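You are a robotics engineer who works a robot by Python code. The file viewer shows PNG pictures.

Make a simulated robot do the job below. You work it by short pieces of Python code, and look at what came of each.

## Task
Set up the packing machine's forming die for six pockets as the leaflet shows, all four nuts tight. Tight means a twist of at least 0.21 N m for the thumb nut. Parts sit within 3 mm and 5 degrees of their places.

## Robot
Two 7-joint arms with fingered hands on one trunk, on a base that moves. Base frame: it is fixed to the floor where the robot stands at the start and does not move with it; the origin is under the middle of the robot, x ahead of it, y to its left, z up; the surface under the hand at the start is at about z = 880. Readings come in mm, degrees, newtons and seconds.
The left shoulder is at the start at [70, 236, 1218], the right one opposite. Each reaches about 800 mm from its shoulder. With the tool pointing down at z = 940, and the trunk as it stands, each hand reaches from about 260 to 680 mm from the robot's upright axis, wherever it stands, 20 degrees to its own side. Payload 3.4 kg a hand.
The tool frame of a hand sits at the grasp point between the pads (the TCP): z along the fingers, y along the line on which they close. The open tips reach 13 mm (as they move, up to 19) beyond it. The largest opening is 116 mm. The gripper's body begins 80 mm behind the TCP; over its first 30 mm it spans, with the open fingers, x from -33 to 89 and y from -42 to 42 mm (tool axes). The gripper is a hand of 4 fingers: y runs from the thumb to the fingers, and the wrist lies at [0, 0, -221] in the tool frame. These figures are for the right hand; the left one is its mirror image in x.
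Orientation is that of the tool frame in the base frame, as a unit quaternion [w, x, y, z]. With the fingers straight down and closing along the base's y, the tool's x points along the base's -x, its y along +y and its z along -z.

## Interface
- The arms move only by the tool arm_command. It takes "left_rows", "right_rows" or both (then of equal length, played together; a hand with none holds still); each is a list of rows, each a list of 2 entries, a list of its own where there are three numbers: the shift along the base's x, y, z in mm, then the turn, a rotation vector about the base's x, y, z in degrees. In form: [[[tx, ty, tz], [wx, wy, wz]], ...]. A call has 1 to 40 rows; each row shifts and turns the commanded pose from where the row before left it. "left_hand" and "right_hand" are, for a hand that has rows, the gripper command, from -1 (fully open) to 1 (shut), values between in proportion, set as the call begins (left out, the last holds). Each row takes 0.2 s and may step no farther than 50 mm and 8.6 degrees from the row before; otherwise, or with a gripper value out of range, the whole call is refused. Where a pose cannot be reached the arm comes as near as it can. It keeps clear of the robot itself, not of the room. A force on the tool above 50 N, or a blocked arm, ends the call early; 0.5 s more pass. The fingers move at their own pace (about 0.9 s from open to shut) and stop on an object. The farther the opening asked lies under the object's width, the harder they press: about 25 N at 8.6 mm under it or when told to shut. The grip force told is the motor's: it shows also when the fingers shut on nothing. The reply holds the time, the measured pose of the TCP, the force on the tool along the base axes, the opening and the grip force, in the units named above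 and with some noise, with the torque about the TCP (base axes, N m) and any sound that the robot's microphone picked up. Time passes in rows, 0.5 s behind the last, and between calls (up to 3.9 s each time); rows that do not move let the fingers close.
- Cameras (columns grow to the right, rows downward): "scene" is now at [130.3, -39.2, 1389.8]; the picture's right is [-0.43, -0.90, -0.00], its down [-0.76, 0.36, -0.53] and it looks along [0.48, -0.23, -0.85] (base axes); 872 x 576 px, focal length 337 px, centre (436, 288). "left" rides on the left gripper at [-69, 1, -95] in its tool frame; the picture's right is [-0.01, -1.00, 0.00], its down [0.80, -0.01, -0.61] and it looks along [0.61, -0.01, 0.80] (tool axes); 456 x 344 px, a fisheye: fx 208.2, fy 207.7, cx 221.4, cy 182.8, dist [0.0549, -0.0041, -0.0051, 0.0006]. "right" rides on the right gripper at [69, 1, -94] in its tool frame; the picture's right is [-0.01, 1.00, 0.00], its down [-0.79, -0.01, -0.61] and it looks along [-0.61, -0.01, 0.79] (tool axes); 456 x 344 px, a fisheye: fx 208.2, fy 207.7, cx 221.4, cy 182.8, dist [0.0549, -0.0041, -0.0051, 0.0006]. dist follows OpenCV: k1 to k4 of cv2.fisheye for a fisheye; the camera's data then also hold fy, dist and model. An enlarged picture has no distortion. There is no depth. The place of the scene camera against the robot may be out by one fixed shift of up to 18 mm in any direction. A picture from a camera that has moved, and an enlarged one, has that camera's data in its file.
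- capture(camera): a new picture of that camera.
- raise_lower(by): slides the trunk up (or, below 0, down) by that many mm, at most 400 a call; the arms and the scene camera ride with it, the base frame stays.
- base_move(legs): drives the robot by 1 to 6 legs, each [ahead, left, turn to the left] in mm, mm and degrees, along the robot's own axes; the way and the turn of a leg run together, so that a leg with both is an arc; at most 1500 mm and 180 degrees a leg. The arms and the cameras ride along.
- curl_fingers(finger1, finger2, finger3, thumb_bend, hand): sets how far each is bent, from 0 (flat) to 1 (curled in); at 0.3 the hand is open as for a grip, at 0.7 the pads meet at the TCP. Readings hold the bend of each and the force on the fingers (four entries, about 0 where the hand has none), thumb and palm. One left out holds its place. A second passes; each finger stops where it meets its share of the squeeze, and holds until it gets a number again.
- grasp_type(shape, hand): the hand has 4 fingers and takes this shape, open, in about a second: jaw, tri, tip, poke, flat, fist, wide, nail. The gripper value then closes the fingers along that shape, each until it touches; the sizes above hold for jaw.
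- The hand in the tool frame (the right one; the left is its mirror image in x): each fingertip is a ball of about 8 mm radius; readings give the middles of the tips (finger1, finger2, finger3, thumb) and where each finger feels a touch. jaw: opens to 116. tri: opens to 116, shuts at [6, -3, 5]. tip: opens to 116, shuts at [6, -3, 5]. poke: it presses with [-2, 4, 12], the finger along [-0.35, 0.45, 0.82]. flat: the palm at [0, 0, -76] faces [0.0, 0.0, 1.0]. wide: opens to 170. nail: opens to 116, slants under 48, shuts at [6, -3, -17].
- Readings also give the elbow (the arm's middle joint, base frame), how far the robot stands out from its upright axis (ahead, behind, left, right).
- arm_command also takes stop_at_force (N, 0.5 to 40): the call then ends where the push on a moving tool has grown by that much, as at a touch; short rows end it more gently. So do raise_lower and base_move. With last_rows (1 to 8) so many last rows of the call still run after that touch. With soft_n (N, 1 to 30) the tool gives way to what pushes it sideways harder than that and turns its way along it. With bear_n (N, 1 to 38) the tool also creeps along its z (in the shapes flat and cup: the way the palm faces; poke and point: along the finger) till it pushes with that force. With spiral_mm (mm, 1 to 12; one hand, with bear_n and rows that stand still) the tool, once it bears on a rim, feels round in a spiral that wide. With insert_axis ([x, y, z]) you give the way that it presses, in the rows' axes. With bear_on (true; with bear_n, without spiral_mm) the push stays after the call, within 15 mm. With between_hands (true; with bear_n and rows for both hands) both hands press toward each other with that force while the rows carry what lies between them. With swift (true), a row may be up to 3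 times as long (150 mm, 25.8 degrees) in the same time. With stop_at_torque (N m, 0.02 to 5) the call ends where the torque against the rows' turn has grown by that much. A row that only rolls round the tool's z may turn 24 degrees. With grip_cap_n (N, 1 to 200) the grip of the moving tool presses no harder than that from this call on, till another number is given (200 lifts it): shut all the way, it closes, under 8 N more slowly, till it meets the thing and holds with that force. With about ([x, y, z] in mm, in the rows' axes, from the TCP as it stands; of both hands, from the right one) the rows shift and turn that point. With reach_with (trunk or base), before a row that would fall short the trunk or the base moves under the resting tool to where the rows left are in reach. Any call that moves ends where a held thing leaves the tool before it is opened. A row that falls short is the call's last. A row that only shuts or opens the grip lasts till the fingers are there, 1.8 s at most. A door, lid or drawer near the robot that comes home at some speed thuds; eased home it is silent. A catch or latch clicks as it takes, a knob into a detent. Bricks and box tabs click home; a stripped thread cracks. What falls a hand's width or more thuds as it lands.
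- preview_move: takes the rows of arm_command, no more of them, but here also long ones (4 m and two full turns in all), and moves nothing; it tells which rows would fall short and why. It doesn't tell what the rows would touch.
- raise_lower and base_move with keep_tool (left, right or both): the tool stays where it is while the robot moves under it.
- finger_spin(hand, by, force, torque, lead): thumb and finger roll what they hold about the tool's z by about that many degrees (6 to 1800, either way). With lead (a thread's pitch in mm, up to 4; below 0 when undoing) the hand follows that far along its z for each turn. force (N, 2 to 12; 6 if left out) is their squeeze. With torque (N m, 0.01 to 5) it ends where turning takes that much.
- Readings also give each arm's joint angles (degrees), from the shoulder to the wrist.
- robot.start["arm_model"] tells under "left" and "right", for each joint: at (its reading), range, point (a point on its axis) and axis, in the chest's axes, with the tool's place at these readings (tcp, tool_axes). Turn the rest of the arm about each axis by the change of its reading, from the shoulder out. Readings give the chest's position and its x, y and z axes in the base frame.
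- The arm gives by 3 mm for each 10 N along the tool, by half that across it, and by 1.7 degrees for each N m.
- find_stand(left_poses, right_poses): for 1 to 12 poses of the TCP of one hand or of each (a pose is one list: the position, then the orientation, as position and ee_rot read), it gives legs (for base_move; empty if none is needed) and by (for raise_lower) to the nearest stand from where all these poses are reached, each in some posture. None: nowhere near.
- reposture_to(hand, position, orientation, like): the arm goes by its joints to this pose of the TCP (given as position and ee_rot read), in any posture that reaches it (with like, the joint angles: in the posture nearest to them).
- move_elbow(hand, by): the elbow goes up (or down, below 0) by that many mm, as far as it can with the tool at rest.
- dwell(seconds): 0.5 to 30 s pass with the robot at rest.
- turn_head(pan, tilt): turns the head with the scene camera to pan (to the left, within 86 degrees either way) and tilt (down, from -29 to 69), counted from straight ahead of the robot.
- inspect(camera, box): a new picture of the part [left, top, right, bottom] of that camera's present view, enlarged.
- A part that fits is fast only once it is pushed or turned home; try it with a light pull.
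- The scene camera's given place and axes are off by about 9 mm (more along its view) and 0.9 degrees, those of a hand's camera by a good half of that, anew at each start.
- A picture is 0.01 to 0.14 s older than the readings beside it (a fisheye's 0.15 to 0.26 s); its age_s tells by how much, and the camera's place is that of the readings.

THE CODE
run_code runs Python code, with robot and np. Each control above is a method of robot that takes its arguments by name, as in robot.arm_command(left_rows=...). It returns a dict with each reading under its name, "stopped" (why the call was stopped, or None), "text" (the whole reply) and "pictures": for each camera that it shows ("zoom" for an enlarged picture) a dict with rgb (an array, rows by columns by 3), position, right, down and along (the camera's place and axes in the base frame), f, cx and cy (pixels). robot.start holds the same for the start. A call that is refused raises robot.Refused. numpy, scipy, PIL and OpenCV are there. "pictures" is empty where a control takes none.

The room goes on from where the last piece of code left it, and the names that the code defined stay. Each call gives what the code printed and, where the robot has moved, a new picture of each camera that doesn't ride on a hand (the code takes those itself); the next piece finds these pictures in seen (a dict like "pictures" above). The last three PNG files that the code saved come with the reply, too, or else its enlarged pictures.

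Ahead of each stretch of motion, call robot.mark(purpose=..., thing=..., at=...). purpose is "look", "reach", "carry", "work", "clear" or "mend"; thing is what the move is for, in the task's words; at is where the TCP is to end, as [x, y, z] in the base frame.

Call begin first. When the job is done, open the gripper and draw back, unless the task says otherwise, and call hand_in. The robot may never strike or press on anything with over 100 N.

Request:
begin()

```text
The code runs in /workdir/runs/start0.
clock: 0.0
left_position: [405.1, -74.2, 1232.0]
left_ee_rot: [-0.001, 0.001, 1.0, 0.001]
left_contact_force: [-0.4, 0.1, -0.5]
left_wrist_torque: [0.02, -0.01, -0.01]
left_width: 116.1
left_gripper_force: 0.1
left_shape: jaw
left_bend: [0.3, 0.3, 0.3, 0.3]
left_finger forces: [0.1, 0.1, 0.0, 0.1, 0.1, 0.1]
left_fingertips: [[-18.1, 66.1, 5.2], [18.9, 65.9, 4.2], [18.8, -66.5, 5.4], [-19.8, -65.4, 4.8]]
left_joint angles: [122.5, -1.5, -85.9, 67.8, -60.4, 104.2, -15.8]
left_elbow: [298.4, 199.6, 1364.8]
right_position: [351.0, -382.9, 1214.0]
right_ee_rot: [-0.001, -0.002, 1.0, 0.001]
right_contact_force: [-0.1, -0.3, -0.2]
right_wrist_torque: [0.01, 0.01, 0.02]
right_width: 116.1
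right_gripper_force: 0.1
right_shape: jaw
right_bend: [0.3, 0.3, 0.3, 0.3]
right_finger forces: [0.0, 0.1, 0.0, 0.1, 0.0, 0.1]
right_fingertips: [[18.6, 65.3, 5.3], [-19.5, 66.2, 4.8], [-18.8, -65.1, 5.2], [19.1, -66.6, 5.3]]
right_joint angles: [7.7, 112.3, 20.0, 109.1, 121.4, -106.9, -63.7]
right_elbow: [80.5, -487.1, 1333.8]
trunk travel left (down, up): [-725.0, 215.0]
robot x, y, heading: [-1.7, -1.0, 0.1]
stands out: [501.0, 263.0, 288.0, 561.0]
chest position: [3.5, -2.0, 1219.1]
chest axes: [[1.0, 0.0, -0.0021], [0.0, 1.0, 0.0017], [0.0021, -0.0017, 1.0]]
head pan, tilt: [-25.4, 57.7]
at 0 s; pictures: scene
```

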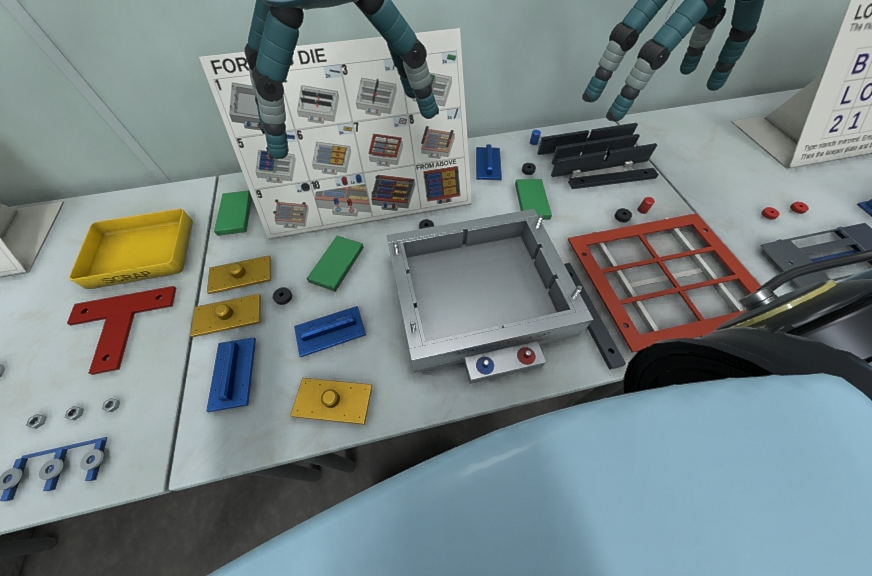

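```python
import numpy as np
from PIL import Image
print(robot.start.keys())
p=robot.start['pictures']['scene']
print({k:v for k,v in p.items() if k!='rgb'})
print(robot.start['arm_model'])
r=robot.inspect(camera='scene',box=[195,20,480,240])
z=r['pictures']['zoom']; print({k:v for k,v in z.items() if k!='rgb'}, z['rgb'].shape)
Image.fromarray(z['rgb']).save('leaf.png')
print(r['text'])
```

```text
dict_keys(['stopped', 'text', 'clock', 'left_position', 'left_ee_rot', 'left_contact_force', 'left_wrist_torque', 'left_width', 'left_gripper_force', 'left_shape', 'left_bend', 'left_finger forces', 'left_fingertips', 'left_joint angles', 'left_elbow', 'right_position', 'right_ee_rot', 'right_contact_force', 'right_wrist_torque', 'right_width', 'right_gripper_force', 'right_shape', 'right_bend', 'right_finger forces', 'right_fingertips', 'right_joint angles', 'right_elbow', 'trunk travel left (down, up)', 'robot x, y, heading', 'stands out', 'chest position', 'chest axes', 'head pan, tilt', 'pictures', 'arm_model'])
{'position': array([ 130.3,  -39.2, 1389.8]), 'right': array([-4.294e-01, -9.031e-01, -6.000e-04]), 'down': array([-0.7645,  0.3639, -0.5321]), 'along': array([ 0.4808, -0.228 , -0.8467]), 'f': 336.8, 'cx': 436.0, 'cy': 288.0, 'age_s': 0.044}
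{'left': {'at': [122.48, -1.46, -85.95, 67.75, -60.41, 104.17, -15.82], 'range': [[-66.0, 170.0], [-23.0, 147.0], [-147.0, 147.0], [2.0, 144.0], [-164.0, 164.0], [-115.0, 115.0], [-172.0, 172.0]], 'point': [[67.4, 171.3, -0.1], [67.4, 238.2, -0.2], [136.5, 236.2, 44.0], [296.0, 202.9, 148.5], [344.6, 122.5, 186.4], [399.1, -69.9, 237.5], [399.2, -70.0, 182.5]], 'axis': [[0.0, -1.0, 0.0017], [-0.5387, 0.0015, 0.8425], [-0.8422, 0.0246, -0.5386], [0.5359, -0.0721, -0.8412], [-0.2637, 0.9322, -0.2479], [0.9621, 0.2728, 0.0024], [-0.0032, 0.0025, 1.0]], 'slides': [False, False, False, False, False, False, False], 'tcp': [399.8, -70.4, 16.1], 'tool_axes': [[-1.0, -0.0002, -0.0032], [-0.0002, 1.0, -0.0025], [0.0032, -0.0025, -1.0]]}, 'right': {'at': [7.71, 112.33, 19.96, 109.08, 121.43, -106.92, -63.69], 'range': [[-66.0, 170.0], [-23.0, 147.0], [-147.0, 147.0], [2.0, 144.0], [-164.0, 164.0], [-115.0, 115.0], [-172.0, 172.0]], 'point': [[67.4, -167.1, 0.5], [67.4, -234.0, 0.6], [63.1, -309.8, 31.7], [78.7, -483.0, 116.7], [168.8, -465.5, 159.5], [345.5, -377.7, 220.0], [345.6, -377.8, 165.0]], 'axis': [[0.0, -1.0, 0.0017], [-0.9907, -0.0002, -0.1363], [-0.0518, -0.9243, 0.3781], [-0.4568, 0.3586, 0.8141], [0.8562, 0.4255, 0.293], [0.4441, -0.8959, 0.0033], [0.0033, -0.0021, -1.0]], 'slides': [False, False, False, False, False, False, False], 'tcp': [346.2, -378.2, -1.4], 'tool_axes': [[-1.0, -0.001, -0.0033], [-0.001, 1.0, -0.0021], [0.0033, -0.0021, -1.0]]}}
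{'position': array([ 130.3,  -39.2, 1389.8]), 'right': array([-4.294e-01, -9.031e-01, -6.000e-04]), 'down': array([-0.7645,  0.3639, -0.5321]), 'along': array([ 0.4808, -0.228 , -0.8467]), 'f': 881.8, 'cx': 693.9, 'cy': 701.7, 'age_s': 0.044} (576, 872, 3)
2.62 times; it has an f, cx and cy of its own
at 0 s; pictures: leaf.png
```

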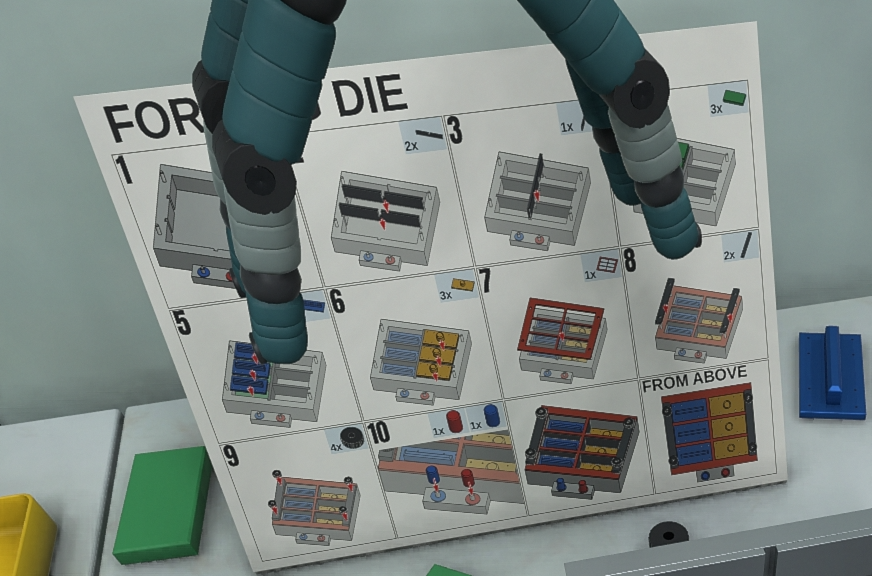

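```python
def cap(c,name=None):
    r=robot.capture(camera=c); p=r['pictures'][c]
    if name: Image.fromarray(p['rgb']).save(name)
    return p
def zoom(c,box,name=None):
    r=robot.inspect(camera=c,box=[int(b) for b in box]); p=r['pictures']['zoom']
    if name: Image.fromarray(p['rgb']).save(name)
    return p
def info(p): print({k:v for k,v in p.items() if k!='rgb'},p['rgb'].shape)
L0=cap('left'); R0=cap('right'); info(L0); info(R0)
Image.fromarray(np.hstack([L0['rgb'],R0['rgb']])).resize((1824,688),Image.LANCZOS).save('hands.png')
zoom('scene',[290,45,470,165],'a.png'); zoom('scene',[240,120,470,240],'b.png')
```

```text
{'position': array([ 474.2,  -74.1, 1327.4]), 'right': array([ 1.05e-02, -1.00e+00, -4.00e-04]), 'down': array([-0.7929, -0.0084,  0.6092]), 'along': array([-0.6092, -0.0061, -0.7929]), 'f': 208.2, 'cx': 221.4, 'cy': 182.8, 'fy': 207.7, 'dist': array([ 0.0549, -0.0041, -0.0051,  0.0006]), 'model': 'fisheye', 'age_s': 0.215} (344, 456, 3)
{'position': array([ 283.4, -381.3, 1307.7]), 'right': array([0.0105, 1.    , 0.0015]), 'down': array([ 0.7947, -0.0093,  0.607 ]), 'along': array([ 0.607 , -0.0053, -0.7947]), 'f': 208.2, 'cx': 221.4, 'cy': 182.8, 'fy': 207.7, 'dist': array([ 0.0549, -0.0041, -0.0051,  0.0006]), 'model': 'fisheye', 'age_s': 0.189} (344, 456, 3)
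at 0 s; pictures: hands.png, a.png, b.png
```

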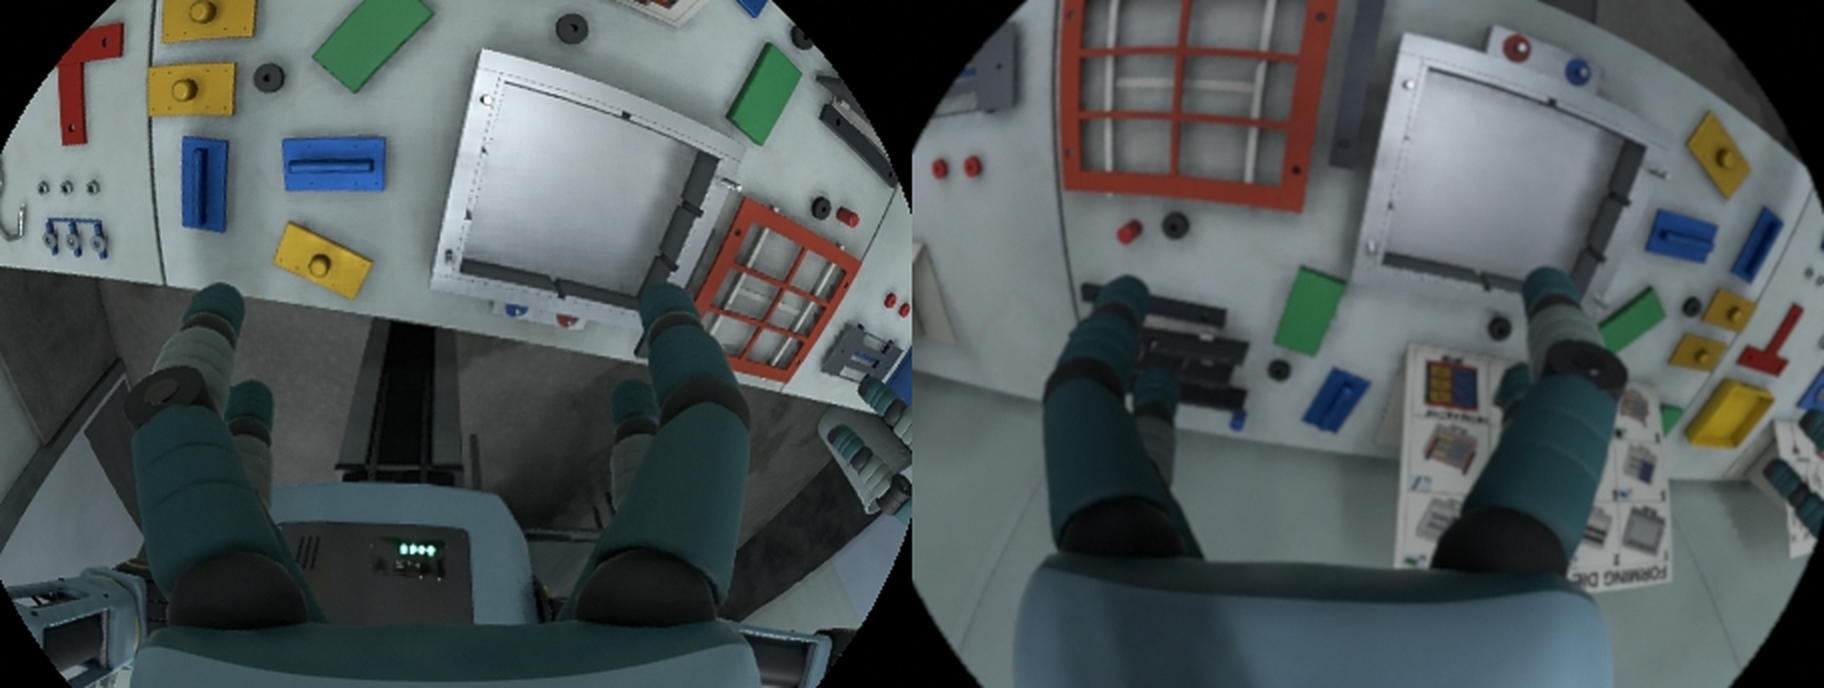

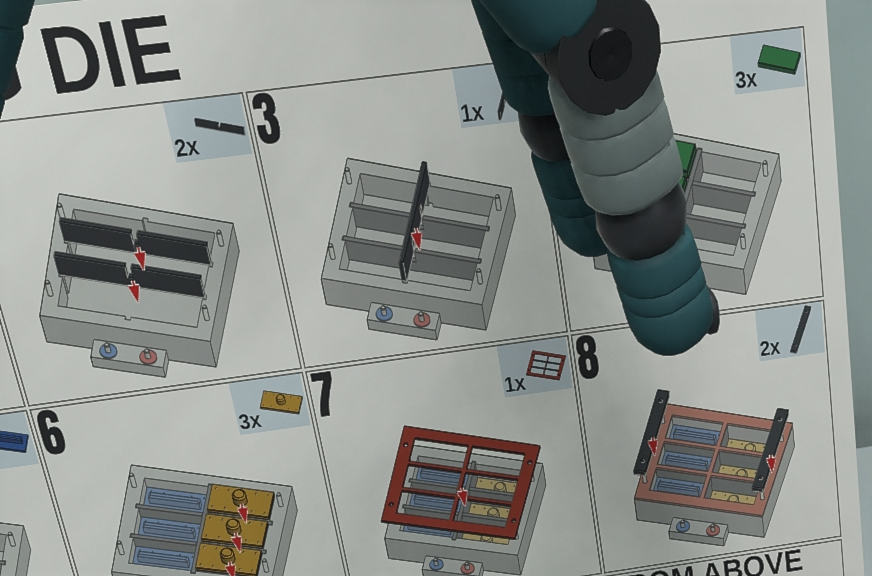

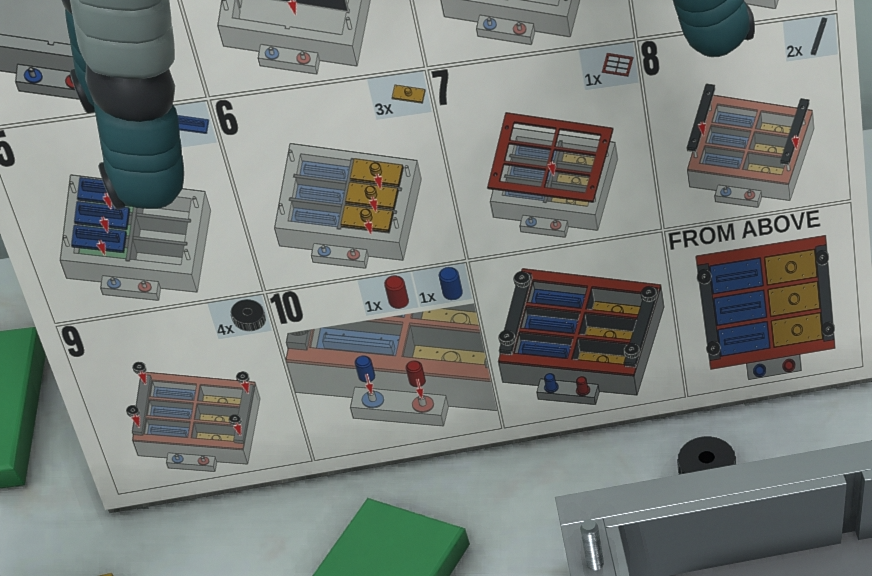

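```python
Z1=zoom('scene',[375,195,655,385],'a.png'); Z2=zoom('scene',[465,105,685,250],'b.png'); Z3=zoom('scene',[550,195,790,375],'c.png')
```

```text
at 0 s; pictures: a.png, b.png, c.png
```

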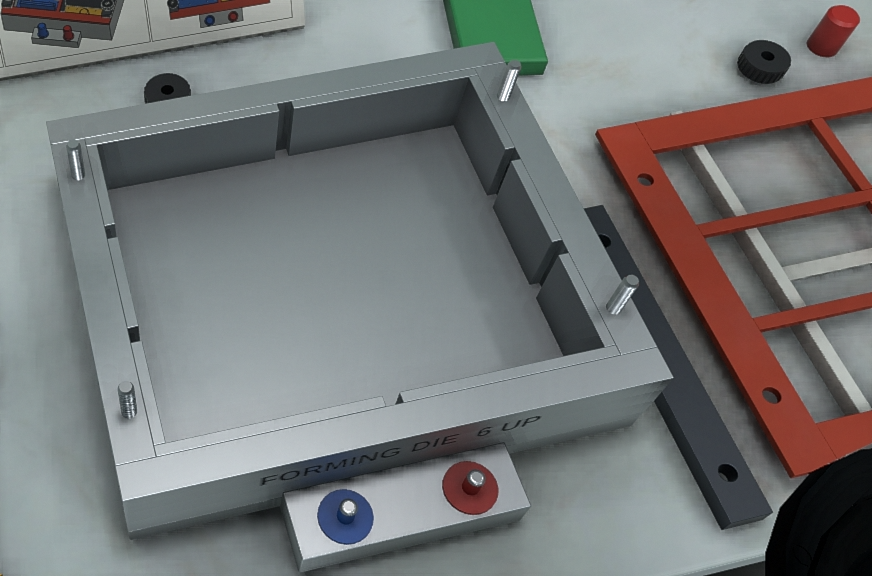

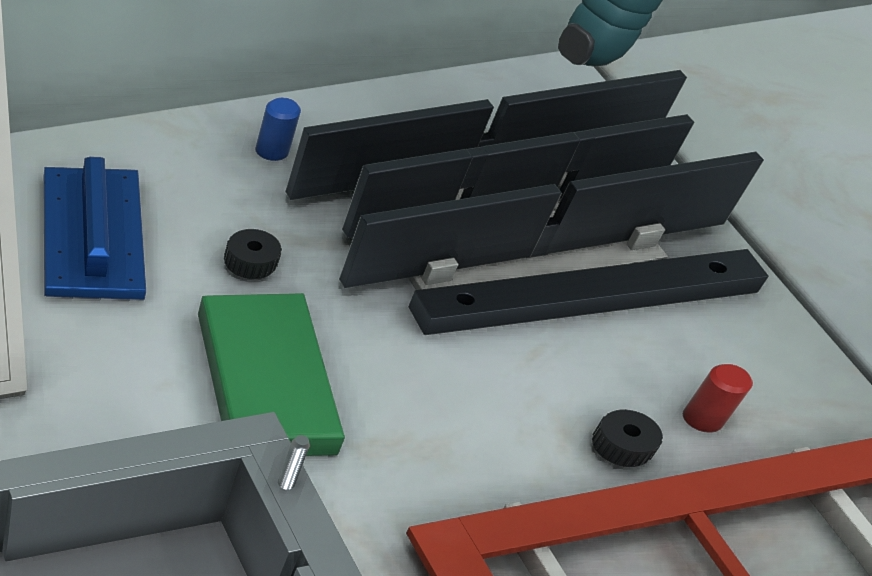

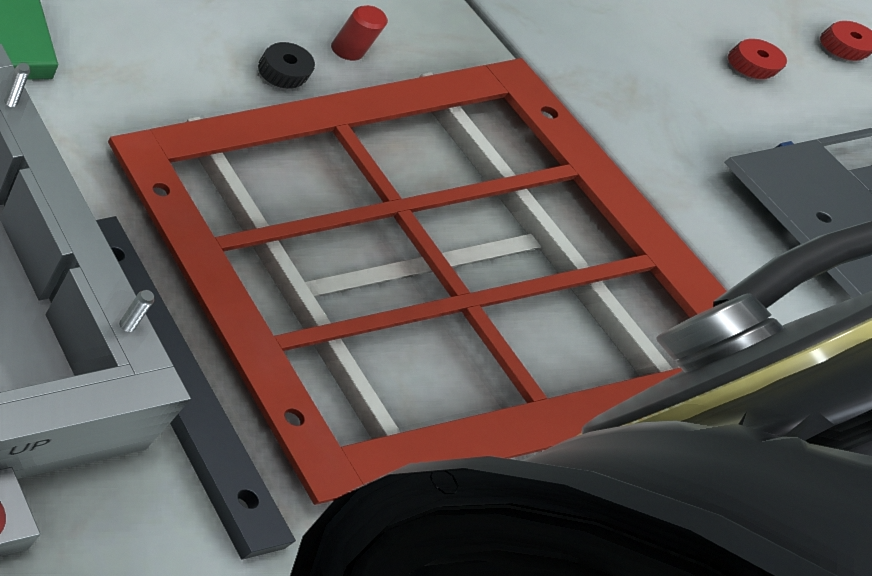

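```python
Z4=zoom('scene',[170,180,420,430],'a.png'); Z5=zoom('scene',[195,50,340,190],'b.png'); Z6=zoom('scene',[360,150,475,215],'c.png')
```

```text
at 0 s; pictures: a.png, b.png, c.png
```

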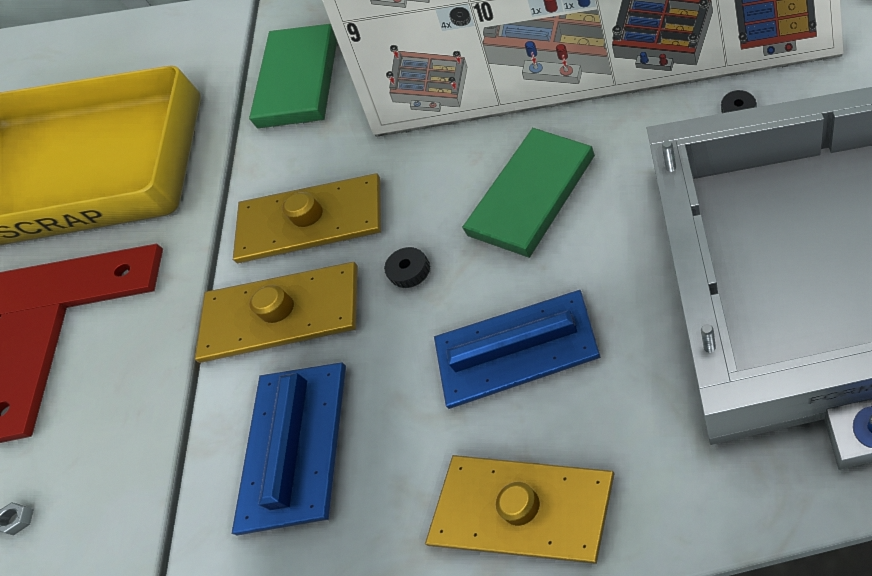

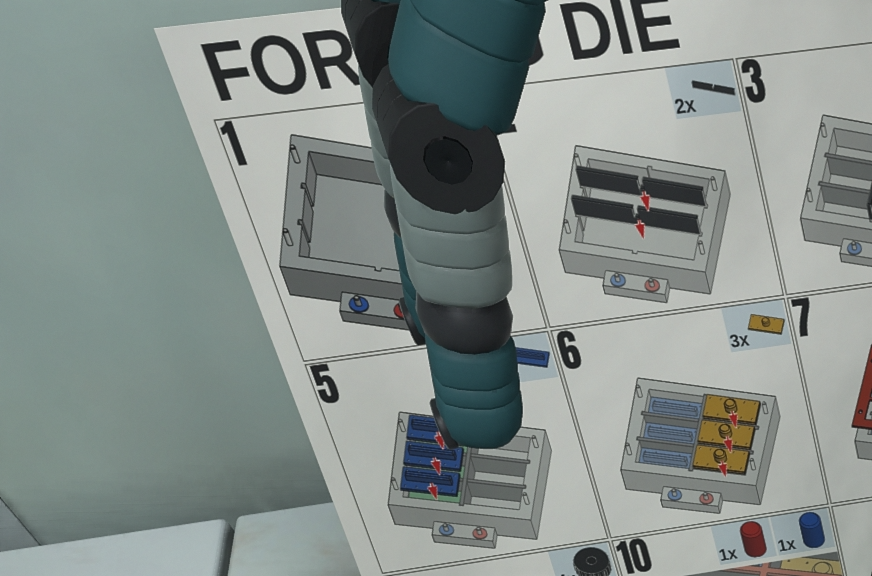

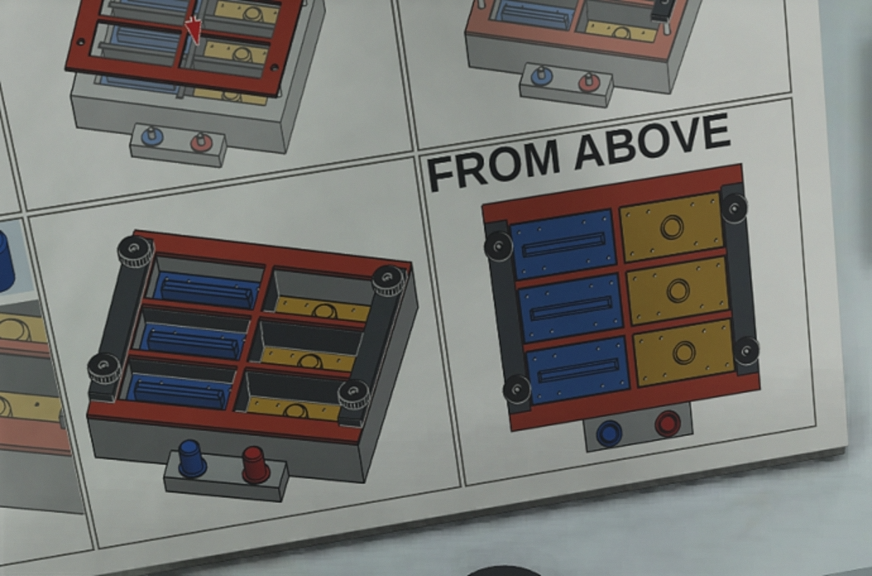

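```python
import cv2, pickle
from scipy.spatial.transform import Rotation as Rot
def ray(p,u,v):
    if p.get('model')=='fisheye':
        K=np.array([[p['f'],0,p['cx']],[0,p['fy'],p['cy']],[0,0,1]])
        xy=cv2.fisheye.undistortPoints(np.array([[[u,v]]],float),K,np.array(p['dist']))[0,0]
    else: xy=[(u-p['cx'])/p['f'],(v-p['cy'])/p.get('fy',p['f'])]
    d=p['right']*xy[0]+p['down']*xy[1]+p['along']; return d/np.linalg.norm(d)
def onz(p,u,v,z):
    d=ray(p,u,v); return p['position']+d*(z-p['position'][2])/d[2]
def proj(p,X):
    X=np.atleast_2d(np.array(X,float))-p['position']
    c=np.stack([X@p['right'],X@p['down'],X@p['along']],1)
    if p.get('model')=='fisheye':
        r=np.hypot(c[:,0],c[:,1])+1e-12; th=np.arctan2(r,c[:,2]); k=p['dist']
        td=th*(1+k[0]*th**2+k[1]*th**4+k[2]*th**6+k[3]*th**8)
        return np.stack([p['cx']+p['f']*td*c[:,0]/r,p['cy']+p['fy']*td*c[:,1]/r],1)
    return np.stack([p['cx']+p['f']*c[:,0]/c[:,2],p['cy']+p.get('fy',p['f'])*c[:,1]/c[:,2]],1)
def tri(obs):
    A=np.zeros((3,3));b=np.zeros(3)
    for p,u,v in obs:
        d=ray(p,u,v);M=np.eye(3)-np.outer(d,d);A+=M;b+=M@p['position']
    X=np.linalg.solve(A,b)
    return X,[np.linalg.norm(np.cross(X-p['position'],ray(p,u,v))) for p,u,v in obs]
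ZL=zoom('left',[205,15,385,175],'a.png'); ZR=zoom('right',[210,5,390,165],'b.png'); info(ZL); info(ZR); info(Z1)
```

```text
{'position': array([ 474.2,  -74.1, 1327.4]), 'right': array([ 1.05e-02, -1.00e+00, -4.00e-04]), 'down': array([-0.7929, -0.0084,  0.6092]), 'along': array([-0.6092, -0.0061, -0.7929]), 'f': 330.8, 'cx': 31.9, 'cy': 451.9, 'age_s': 0.215} (456, 456, 3)
{'position': array([ 283.4, -381.3, 1307.7]), 'right': array([0.0105, 1.    , 0.0015]), 'down': array([ 0.7947, -0.0093,  0.607 ]), 'along': array([ 0.607 , -0.0053, -0.7947]), 'f': 307.4, 'cx': 21.2, 'cy': 470.8, 'age_s': 0.189} (456, 456, 3)
{'position': array([ 130.3,  -39.2, 1389.8]), 'right': array([-4.294e-01, -9.031e-01, -6.000e-04]), 'down': array([-0.7645,  0.3639, -0.5321]), 'along': array([ 0.4808, -0.228 , -0.8467]), 'f': 1021.0, 'cx': 196.5, 'cy': 281.9, 'age_s': 0.044} (576, 872, 3)
at 0 s; pictures: a.png, b.png
```

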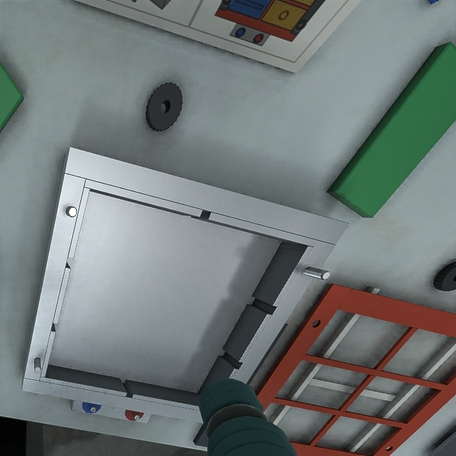

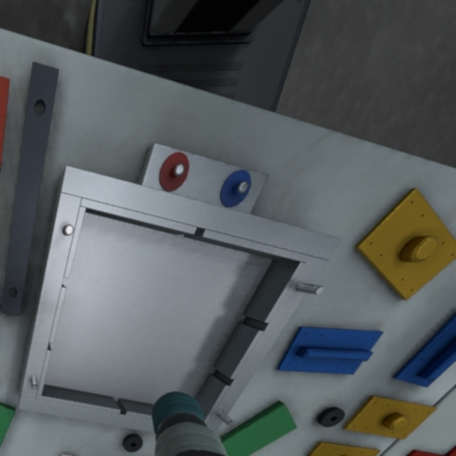

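```python
np.set_printoptions(precision=1,suppress=True,linewidth=160)
print('BL',tri([(Z1,47,122),(ZL,70,148)]))
print('BR',tri([(Z1,494,43),(ZL,349,223),(ZR,19,408)]))
print('FR',tri([(Z1,672,377),(ZR,66,167)]))
print('FL',tri([(Z1,124,500),(ZL,22,389),(ZR,342,238)]))
print('stud BL',tri([(Z1,74,146),(ZL,72,212),(ZR,230,420)]))
print('stud BR',tri([(Z1,514,65),(ZL,327,276),(ZR,34,380)]))
print('stud FR',tri([(Z1,631,280),(ZR,69,230)]))
print('stud FL',tri([(Z1,126,386),(ZL,38,362),(ZR,319,290)]))
print('nut back',tri([(Z1,167,88),(ZL,165,105),(ZR,133,443)]))
print('blue pin',tri([(Z1,347,507),(ZR,244,188)]))
print('red pin',tri([(Z1,476,478),(ZR,179,170)]))
print('bar hole',tri([(Z1,728,472),(ZR,40,107)]))
```

```text
BL (array([ 505.6, -115.2,  959.1]), [np.float64(10.224379130808192), np.float64(10.22437913080819)])
BR (array([ 458.1, -385.7,  944.2]), [np.float64(7.133282914133405), np.float64(7.154148580945016), np.float64(1.114304311946636)])
FR (array([ 235.8, -343.1,  945.3]), [np.float64(1.7772884201880461), np.float64(1.777288420188114)])
FL (array([287.2, -73.3, 947.5]), [np.float64(6.284385538728901), np.float64(10.689471431146412), np.float64(5.774884593357051)])
stud BL (array([ 467.1, -121. ,  970.7]), [np.float64(9.414735260443686), np.float64(12.048111269881556), np.float64(4.542048342311093)])
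stud BR (array([ 416.1, -367.1,  970. ]), [np.float64(6.464239938661709), np.float64(5.551127961448734), np.float64(3.3011246520711484)])
stud FR (array([ 278.7, -340.3,  973.6]), [np.float64(1.1466845160387817), np.float64(1.1466845160387542)])
stud FL (array([328.7, -91.9, 969.7]), [np.float64(7.546315801408152), np.float64(9.633389233293272), np.float64(3.691281026854038)])
nut back (array([ 543.4, -206. ,  900.4]), [np.float64(10.65526522694763), np.float64(12.294172663061575), np.float64(2.860026289243077)])
blue pin (array([ 250.4, -174.8,  924.3]), [np.float64(0.06759013676066285), np.float64(0.06759013676070377)])
red pin (array([ 237.2, -238.3,  923.3]), [np.float64(0.5105180338159325), np.float64(0.5105180338159409)])
bar hole (array([ 191.7, -364.2,  900.2]), [np.float64(2.2158272674563846), np.float64(2.2158272674563206)])
at 0 s; pictures: none, as the robot has not moved
```

```python
import time, os
print(os.cpu_count())
from PIL import ImageDraw
S0=cap('scene')
def ortho(p,c,ang,w,h,z,s=2.0,grid=50,name=None,pts=None):
    # picture: right = -y', up = +x' with frame turned by ang about c ; w,h in mm
    a=np.radians(ang); ex=np.array([np.cos(a),np.sin(a)]); ey=np.array([-np.sin(a),np.cos(a)])
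    W,H=int(w*s),int(h*s)
    uu,vv=np.meshgrid((np.arange(W)-W/2)/s,(np.arange(H)-H/2)/s)
    XY=np.array(c[:2])[None,None]-uu[...,None]*ey-vv[...,None]*ex
    X=np.concatenate([XY,np.full((H,W,1),z)],2).reshape(-1,3)
    out=np.zeros((H,W,3),np.uint8)
    for q in (p if isinstance(p,list) else [p]):
        uv=proj(q,X).reshape(H,W,2).astype(np.float32)
        ok=(uv[...,0]>=0)&(uv[...,1]>=0)&(uv[...,0]<=q['rgb'].shape[1]-1)&(uv[...,1]<=q['rgb'].shape[0]-1)&(((X-q['position'])@q['along']).reshape(H,W)>0)
        im=cv2.remap(q['rgb'],uv[...,0],uv[...,1],cv2.INTER_CUBIC); out[ok]=im[ok]
    im=Image.fromarray(out); d=ImageDraw.Draw(im,'RGBA')
    if grid:
        for g in range(-int(w/2//grid),int(w/2//grid)+1):
            x=W/2+g*grid*s; d.line([(x,0),(x,H)],fill=(255,255,0,70)); d.text((x+2,2),str(int(-g*grid+(c[1] if ang==0 else 0))),fill=(255,0,255,255))
        for g in range(-int(h/2//grid),int(h/2//grid)+1):
            y=H/2+g*grid*s; d.line([(0,y),(W,y)],fill=(255,255,0,70)); d.text((2,y+2),str(int(-g*grid+(c[0] if ang==0 else 0))),fill=(255,0,255,255))
    if name: im.save(name)
    return im
ortho([S0,Z1,Z2,Z3,Z4],(400,-250),0,1100,700,885,s=1.4,name='a.png')
```

```text
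2
at 0 s; pictures: a.png
```

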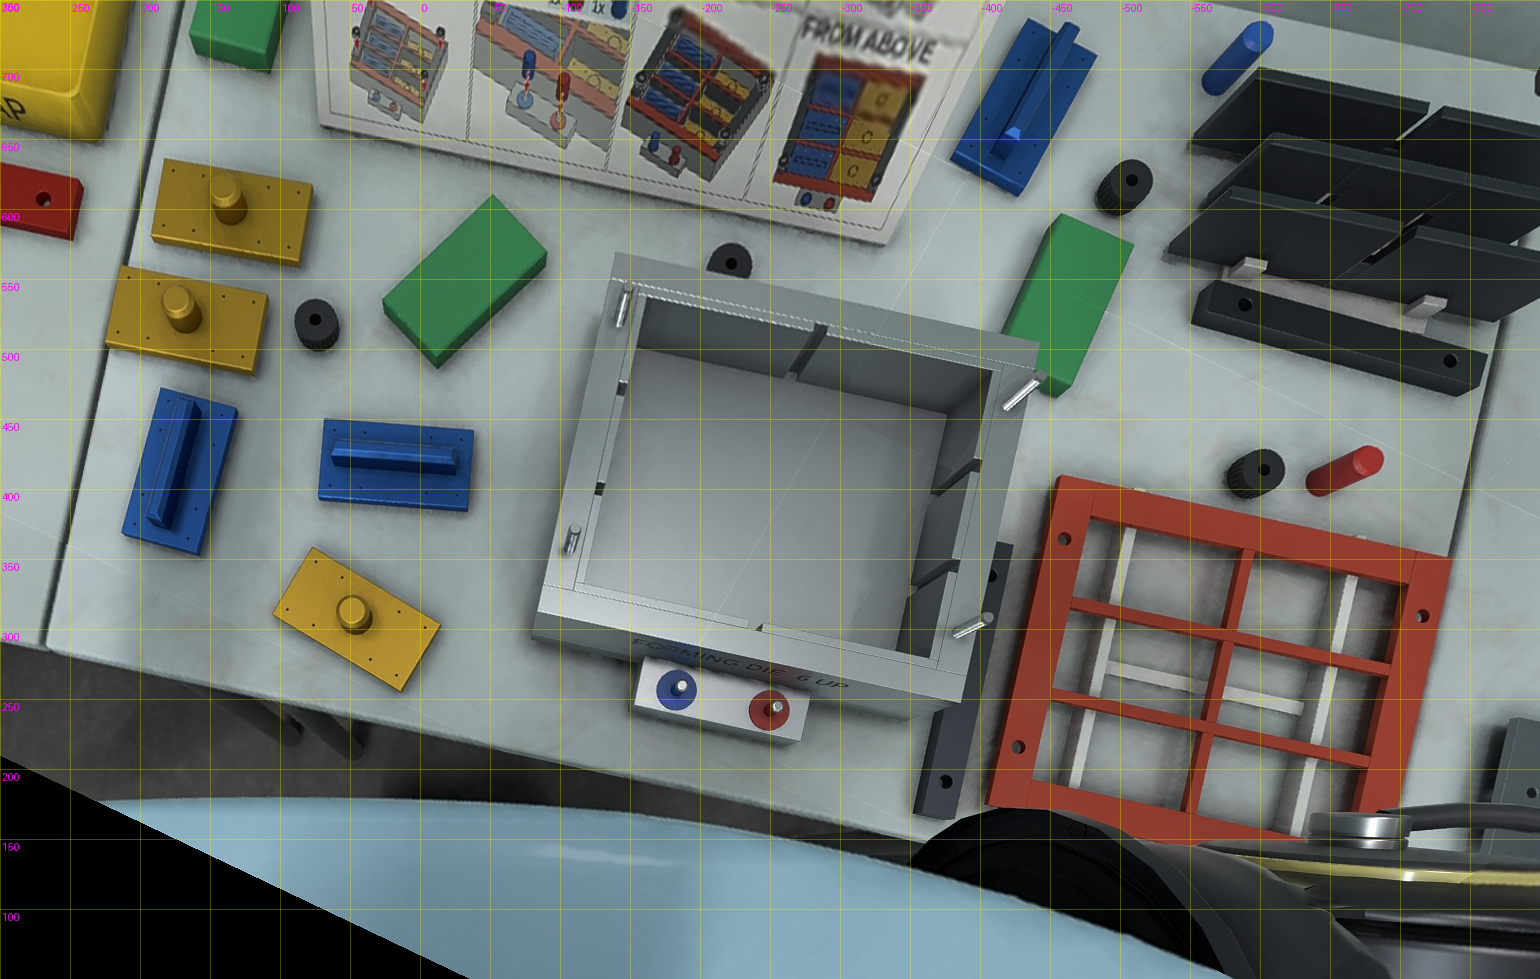

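```python
def up(p,k=2):
    return Image.fromarray(p['rgb']).resize((p['rgb'].shape[1]*k,p['rgb'].shape[0]*k),Image.BICUBIC)
def look(p,X,f=None,W=800,H=600,upv=(1,0,0)):
    # virtual pinhole view from p's place aimed at X
    a=np.array(X,float)-p['position']; a/=np.linalg.norm(a)
    r=np.cross(a,upv); r/=np.linalg.norm(r); d=np.cross(a,r)
    return dict(position=p['position'],right=r,down=d,along=a,f=f,cx=W/2,cy=H/2)
ZL2=zoom('left',[65,0,215,155]); ZL3=zoom('left',[340,10,456,130]); ZR2=zoom('right',[70,70,230,225]); ZR3=zoom('right',[65,0,225,115])
for z in (ZL2,ZL3,ZR2,ZR3): print(z['f'],z['rgb'].shape)
up(ZL2).save('a.png'); up(ZR2).save('b.png'); up(ZR3).save('c.png')
```

```text
335.9 (456, 456, 3)
245.4 (456, 456, 3)
454.0 (456, 456, 3)
351.8 (456, 456, 3)
at 0 s; pictures: a.png, b.png, c.png
```

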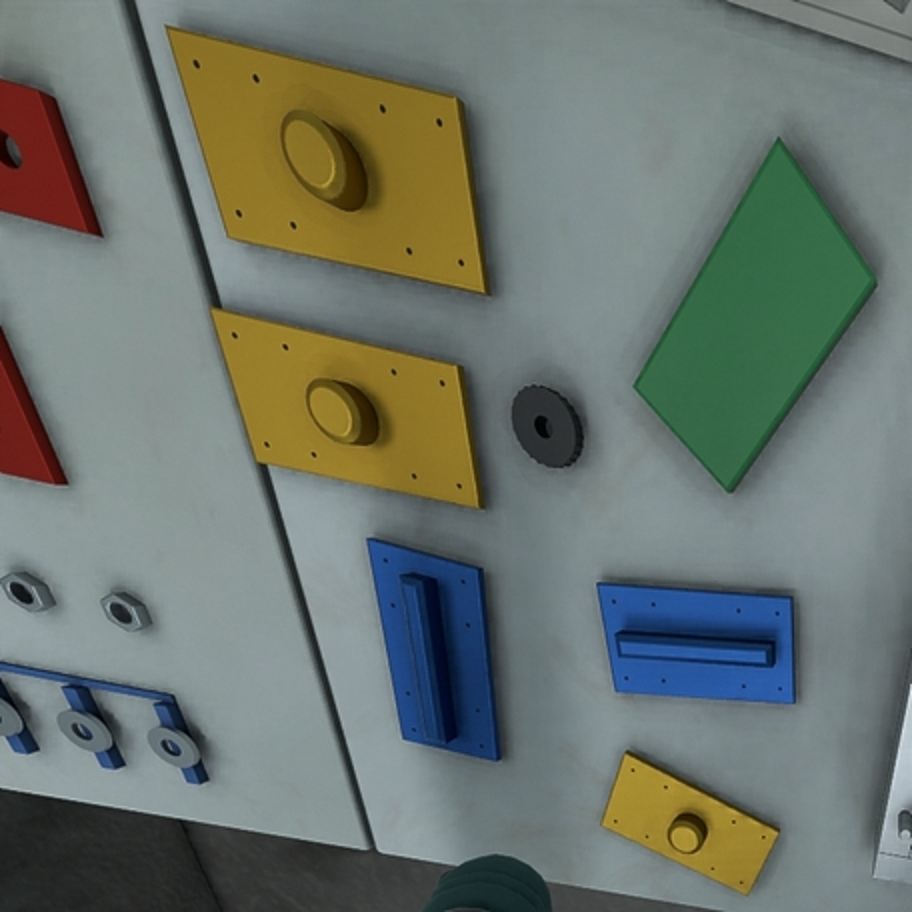

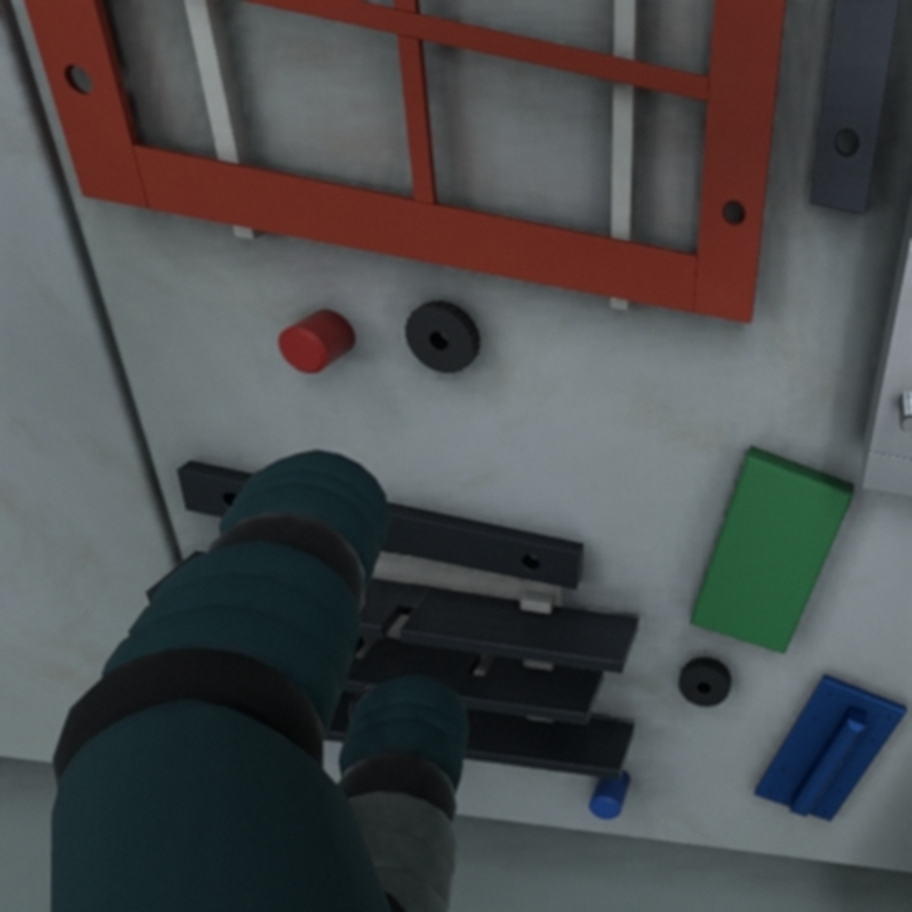

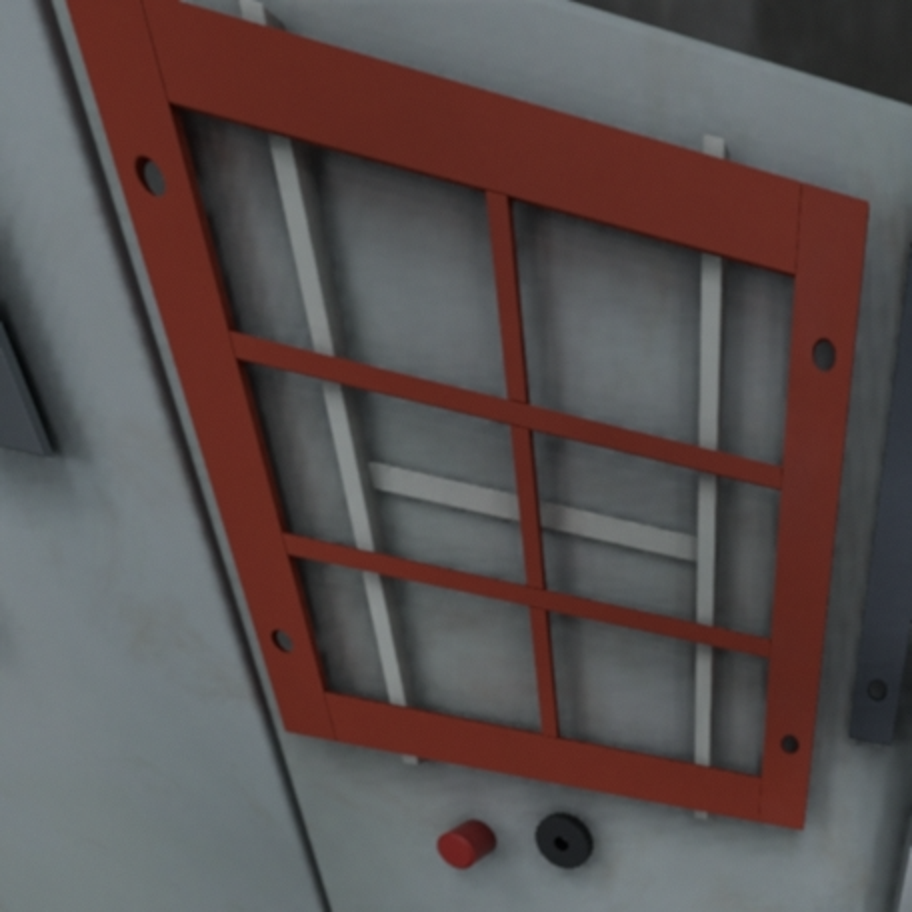

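```python
from scipy.optimize import least_squares
for p in (S0,Z1,Z2,Z3,Z4): p['cam']='scene'
for p in (L0,ZL,ZL2,ZL3): p['cam']='left'
for p in (R0,ZR,ZR2,ZR3): p['cam']='right'
CAL={c:np.zeros(6) for c in ('scene','left','right')}
def corr(p,cal=None):
    d=(cal or CAL)[p['cam']]
    M=np.stack([p['right'],p['down'],p['along']],1); U,_,Vt=np.linalg.svd(M); M=U@Vt
    q=dict(p); q['position']=p['position']+M@d[:3]
    M=M@Rot.from_rotvec(np.radians(d[3:6])).as_matrix(); q['right'],q['down'],q['along']=M.T
    return q
h=lambda p,u,v:(p,u/2,v/2)
PT={
'dieBL':[(Z1,47,122),(ZL,70,148)],
'dieBR':[(Z1,494,43),(ZL,349,223),(ZR,19,408),h(ZR2,862,487)],
'dieFR':[(Z1,672,377),(ZR,66,167),(Z3,190,399)],
'dieFL':[(Z1,124,500),(ZL,22,389),(ZR,342,238),h(ZL2,875,877)],
'studBL':[(Z1,74,146),(ZL,72,212)],
'studBR':[(Z1,514,65),(ZL,327,276),(ZR,34,380)],
'studFR':[(Z1,631,280),(ZR,69,230)],
'studFL':[(Z1,126,386),(ZL,38,362),(ZR,319,290)],
'nutB':[(Z1,167,88),(ZL,165,105),(ZR,133,443)],
'nutL':[(Z4,405,264),h(ZL2,543,426),(ZR,333,417)],
'nutR':[(Z2,632,431),(Z3,288,60),h(ZR2,438,340),h(ZR3,561,844)],
'nutBR':[(Z2,255,245),h(ZR2,704,687)],
'pinB':[(Z1,347,507),(ZR,244,188)],
'pinR':[(Z1,476,478),(ZR,179,170)],
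'barAf':[(Z1,728,472),(ZR,40,107),(Z3,247,498)],
'barAb':[(ZR,12,292),h(ZR2,847,142),h(ZR3,877,690)],
'barBl':[(Z2,465,299),h(ZR2,531,561)],
'frBL':[(Z3,161,189),(Z1,645,179),h(ZR2,734,212),h(ZR3,790,744),(ZL,317,324)],
'frFL':[(Z3,294,417),(Z1,772,395),h(ZR3,824,354)],
'frBR':[(Z3,549,112),h(ZR2,78,78),h(ZR3,282,640)],
'frcBL':[(Z3,109,137),h(ZR2,752,322),h(ZR3,804,828),(ZL,332,283)],
'frcBR':[(Z3,519,58),h(ZR2,83,195),h(ZR3,286,730)],
'Y1a':[(Z4,247,207),h(ZL2,196,64)],'Y1b':[(Z4,365,184),h(ZL2,439,122)],'Y1c':[(Z4,366,222),h(ZL2,461,262)],'Y1d':[(Z4,245,248),h(ZL2,239,214)],
'Y2a':[(Z4,214,299),h(ZL2,235,335)],'Y2b':[(Z4,341,273),h(ZL2,443,383)],'Y2c':[(Z4,340,318),h(ZL2,459,486)],'Y2d':[(Z4,210,348),h(ZL2,267,445)],
'Y3a':[(Z4,464,468),h(ZL2,633,770)],'Y3b':[(Z4,598,482),h(ZL2,765,834)],'Y3c':[(Z4,586,547),h(ZL2,742,876)],'Y3d':[(Z4,444,531),h(ZL2,614,821)],
'G1a':[(Z4,533,128),h(ZL2,779,139)],'G1c':[(Z4,463,227),h(ZL2,635,386)],
'capR':[(Z2,732,379),h(ZR2,303,349),h(ZR3,457,850)],
'capB':[(Z2,283,108),h(ZR2,606,806)],
}
GROUP={'die':'die','stud':'stud','nut':'nut','pin':'pin','bar':'bar','fr':'fr','Y':'Y','G':'G','cap':'cap'}
def grp(n):
    for k in GROUP:
        if n.startswith(k): return k
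names=list(PT); gs=list(GROUP)
def unpack(x):
    cal={c:x[6*i:6*i+6] for i,c in enumerate(('scene','left','right'))}
    zz=dict(zip(gs,x[18:18+len(gs)])); xy=x[18+len(gs):].reshape(-1,2)
    return cal,{n:np.array([*xy[i],zz[grp(n)]]) for i,n in enumerate(names)}
SIG={'scene':np.array([7,7,10,.55,.55,.55]),'left':np.array([2.5,2.5,3.5,.3,.3,.3]),'right':np.array([2.5,2.5,3.5,.3,.3,.3])}
def res(x):
    cal,P=unpack(x); r=[cal[c]/SIG[c] for c in cal]; cc={}
    for n in names:
        for p,u,v in PT[n]:
            if id(p) not in cc: cc[id(p)]=corr(p,cal)
            r.append((proj(cc[id(p)],P[n])[0]-[u,v])/1.0)
    return np.concatenate(r)
X0={n:tri(PT[n])[0] for n in names}
x0=np.concatenate([np.zeros(18),[np.mean([X0[n][2] for n in names if grp(n)==g]) for g in gs],np.concatenate([X0[n][:2] for n in names])])
sol=least_squares(res,x0,loss='soft_l1')
cal,P=unpack(sol.x); np.set_printoptions(precision=2)
print(cal, np.sqrt(np.mean(sol.fun[18:]**2)))
for n in names: print(n,P[n],[tuple(np.round(proj(corr(p,cal),P[n])[0]-[u,v],1).tolist()) for p,u,v in PT[n]])
print(np.sqrt(np.diag(np.linalg.inv(sol.jac.T@sol.jac)))[:30])
```

```text
{'scene': array([ -1.9 ,  10.48, -12.92,  -0.43,  -0.75,  -1.07]), 'left': array([ 2.64, -3.25,  1.28,  0.28,  0.02,  0.31]), 'right': array([ 1.38,  0.61, -8.25,  0.3 , -0.07, -0.25])} 0.8139214580826498
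dieBL [ 512.76 -111.04  935.19] [(0.0, 0.7), (0.2, -0.5)]
dieBR [ 460.45 -385.55  935.19] [(0.2, -0.9), (-0.4, -0.0), (-0.3, 0.3), (0.4, -0.7)]
dieFR [ 228.05 -340.42  935.19] [(0.4, 0.1), (0.3, -1.0), (-0.4, -0.9)]
dieFL [280.99 -66.17 935.19] [(0.1, 0.2), (-0.2, 0.7), (-0.6, 0.1), (-0.8, -0.7)]
studBL [ 467.82 -113.9   962.46] [(-0.3, -0.1), (0.5, 0.2)]
studBR [ 419.49 -365.93  962.46] [(2.0, 0.2), (-1.5, -0.9), (0.5, 6.6)]
studFR [ 273.43 -337.28  962.46] [(0.2, 0.2), (0.2, 0.5)]
studFL [322.46 -85.63 962.46] [(-0.1, 0.1), (-0.2, 5.8), (-0.4, 0.6)]
nutB [ 546.6  -200.74  889.75] [(-0.1, 1.1), (0.9, -0.1), (0.4, 1.1)]
nutL [500.41  93.99 889.75] [(-0.2, 0.1), (0.5, -0.1), (0.2, 0.3)]
nutR [ 407.91 -580.73  889.75] [(-0.9, 0.0), (1.5, -0.6), (0.2, -0.1), (-0.1, -0.6)]
nutBR [ 611.02 -482.73  889.75] [(-0.2, -0.1), (-0.3, -0.4)]
pinB [ 241.32 -165.92  912.52] [(-0.3, -0.0), (-0.6, -0.4)]
pinR [ 228.31 -231.68  912.52] [(-0.0, -0.3), (0.2, -0.3)]
barAf [ 182.81 -363.04  888.72] [(-0.7, -0.1), (-0.2, -0.0), (0.5, 0.2)]
barAb [ 330.25 -391.14  888.72] [(1.0, -0.0), (-0.4, 0.1), (-0.1, -0.1)]
barBl [ 525.44 -565.51  888.72] [(0.1, -0.2), (0.3, -0.1)]
frBL [ 354.84 -438.69  893.85] [(0.0, -0.0), (0.4, -0.0), (0.1, 0.0), (0.0, -0.1), (-0.6, -1.0)]
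frFL [ 207.48 -410.24  893.85] [(0.2, -0.1), (-0.5, -0.1), (-0.2, -0.5)]
frBR [ 305.73 -690.22  893.85] [(-0.7, 0.7), (-0.4, 0.2), (-0.5, 0.1)]
frcBL [ 399.73 -434.55  893.85] [(0.2, -0.1), (0.6, -0.1), (0.4, 0.4), (1.0, 0.8)]
frcBR [ 346.6  -709.42  893.85] [(0.6, 0.4), (0.4, 0.3), (0.0, 0.5)]
Y1a [609.81 200.86 884.08] [(0.2, 0.5), (-0.1, -0.2)]
Y1b [595.62 110.49 884.08] [(0.2, -0.7), (-0.5, 0.4)]
Y1c [556.37 116.12 884.08] [(0.1, 0.1), (-0.1, -0.0)]
Y1d [570.16 206.22 884.08] [(-0.4, 0.2), (0.7, -0.3)]
Y2a [532.23 230.86 884.08] [(0.2, 0.2), (-0.2, -0.1)]
Y2b [516.24 140.78 884.08] [(0.6, 0.2), (-0.7, -0.1)]
Y2c [477.12 147.45 884.08] [(0.2, 0.6), (-0.1, -0.6)]
Y2d [492.22 237.01 884.08] [(-1.0, -0.8), (1.0, 0.3)]
Y3a [330.66  89.4  884.08] [(-0.3, 0.1), (1.1, -0.3)]
Y3b [285.84  11.12 884.08] [(0.2, -0.3), (-0.9, 0.6)]
Y3c [250.39  30.58 884.08] [(-0.1, -0.4), (-0.1, 2.7)]
Y3d [296.14 109.91 884.08] [(-0.3, 0.2), (1.2, -0.4)]
G1a [590.68 -30.36 890.51] [(-0.1, 0.0), (0.1, -0.0)]
G1c [515.14  45.99 890.51] [(0.2, -0.0), (-0.2, 0.0)]
capR [ 406.48 -634.96  905.62] [(-0.5, -0.0), (-0.2, -0.2), (-0.7, -0.2)]
capB [ 695.13 -551.85  905.62] [(0.2, -0.1), (0.5, -0.0)]
[3.36 4.33 6.07 0.18 0.21 0.23 3.75 4.71 3.05 0.3  0.21 0.26 2.92 2.35 5.05 0.26 0.21 0.24 6.65 6.31 7.34 6.93 7.26 7.22 7.47 7.43 7.3  4.5  3.62 4.19]
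at 0 s; pictures: none, as the robot has not moved
```

```python
CAL=cal
def zs(box,name=None):
    p=zoom('scene',box,name); p['cam']='scene'; return p
Z7=zs([525,110,671,206],'a.png'); Z8=zs([190,165,336,261],'b.png'); Z9=zs([440,125,586,221],'c.png')
print(Z7['f'])
```

```text
2011.6
at 0 s; pictures: a.png, b.png, c.png
```

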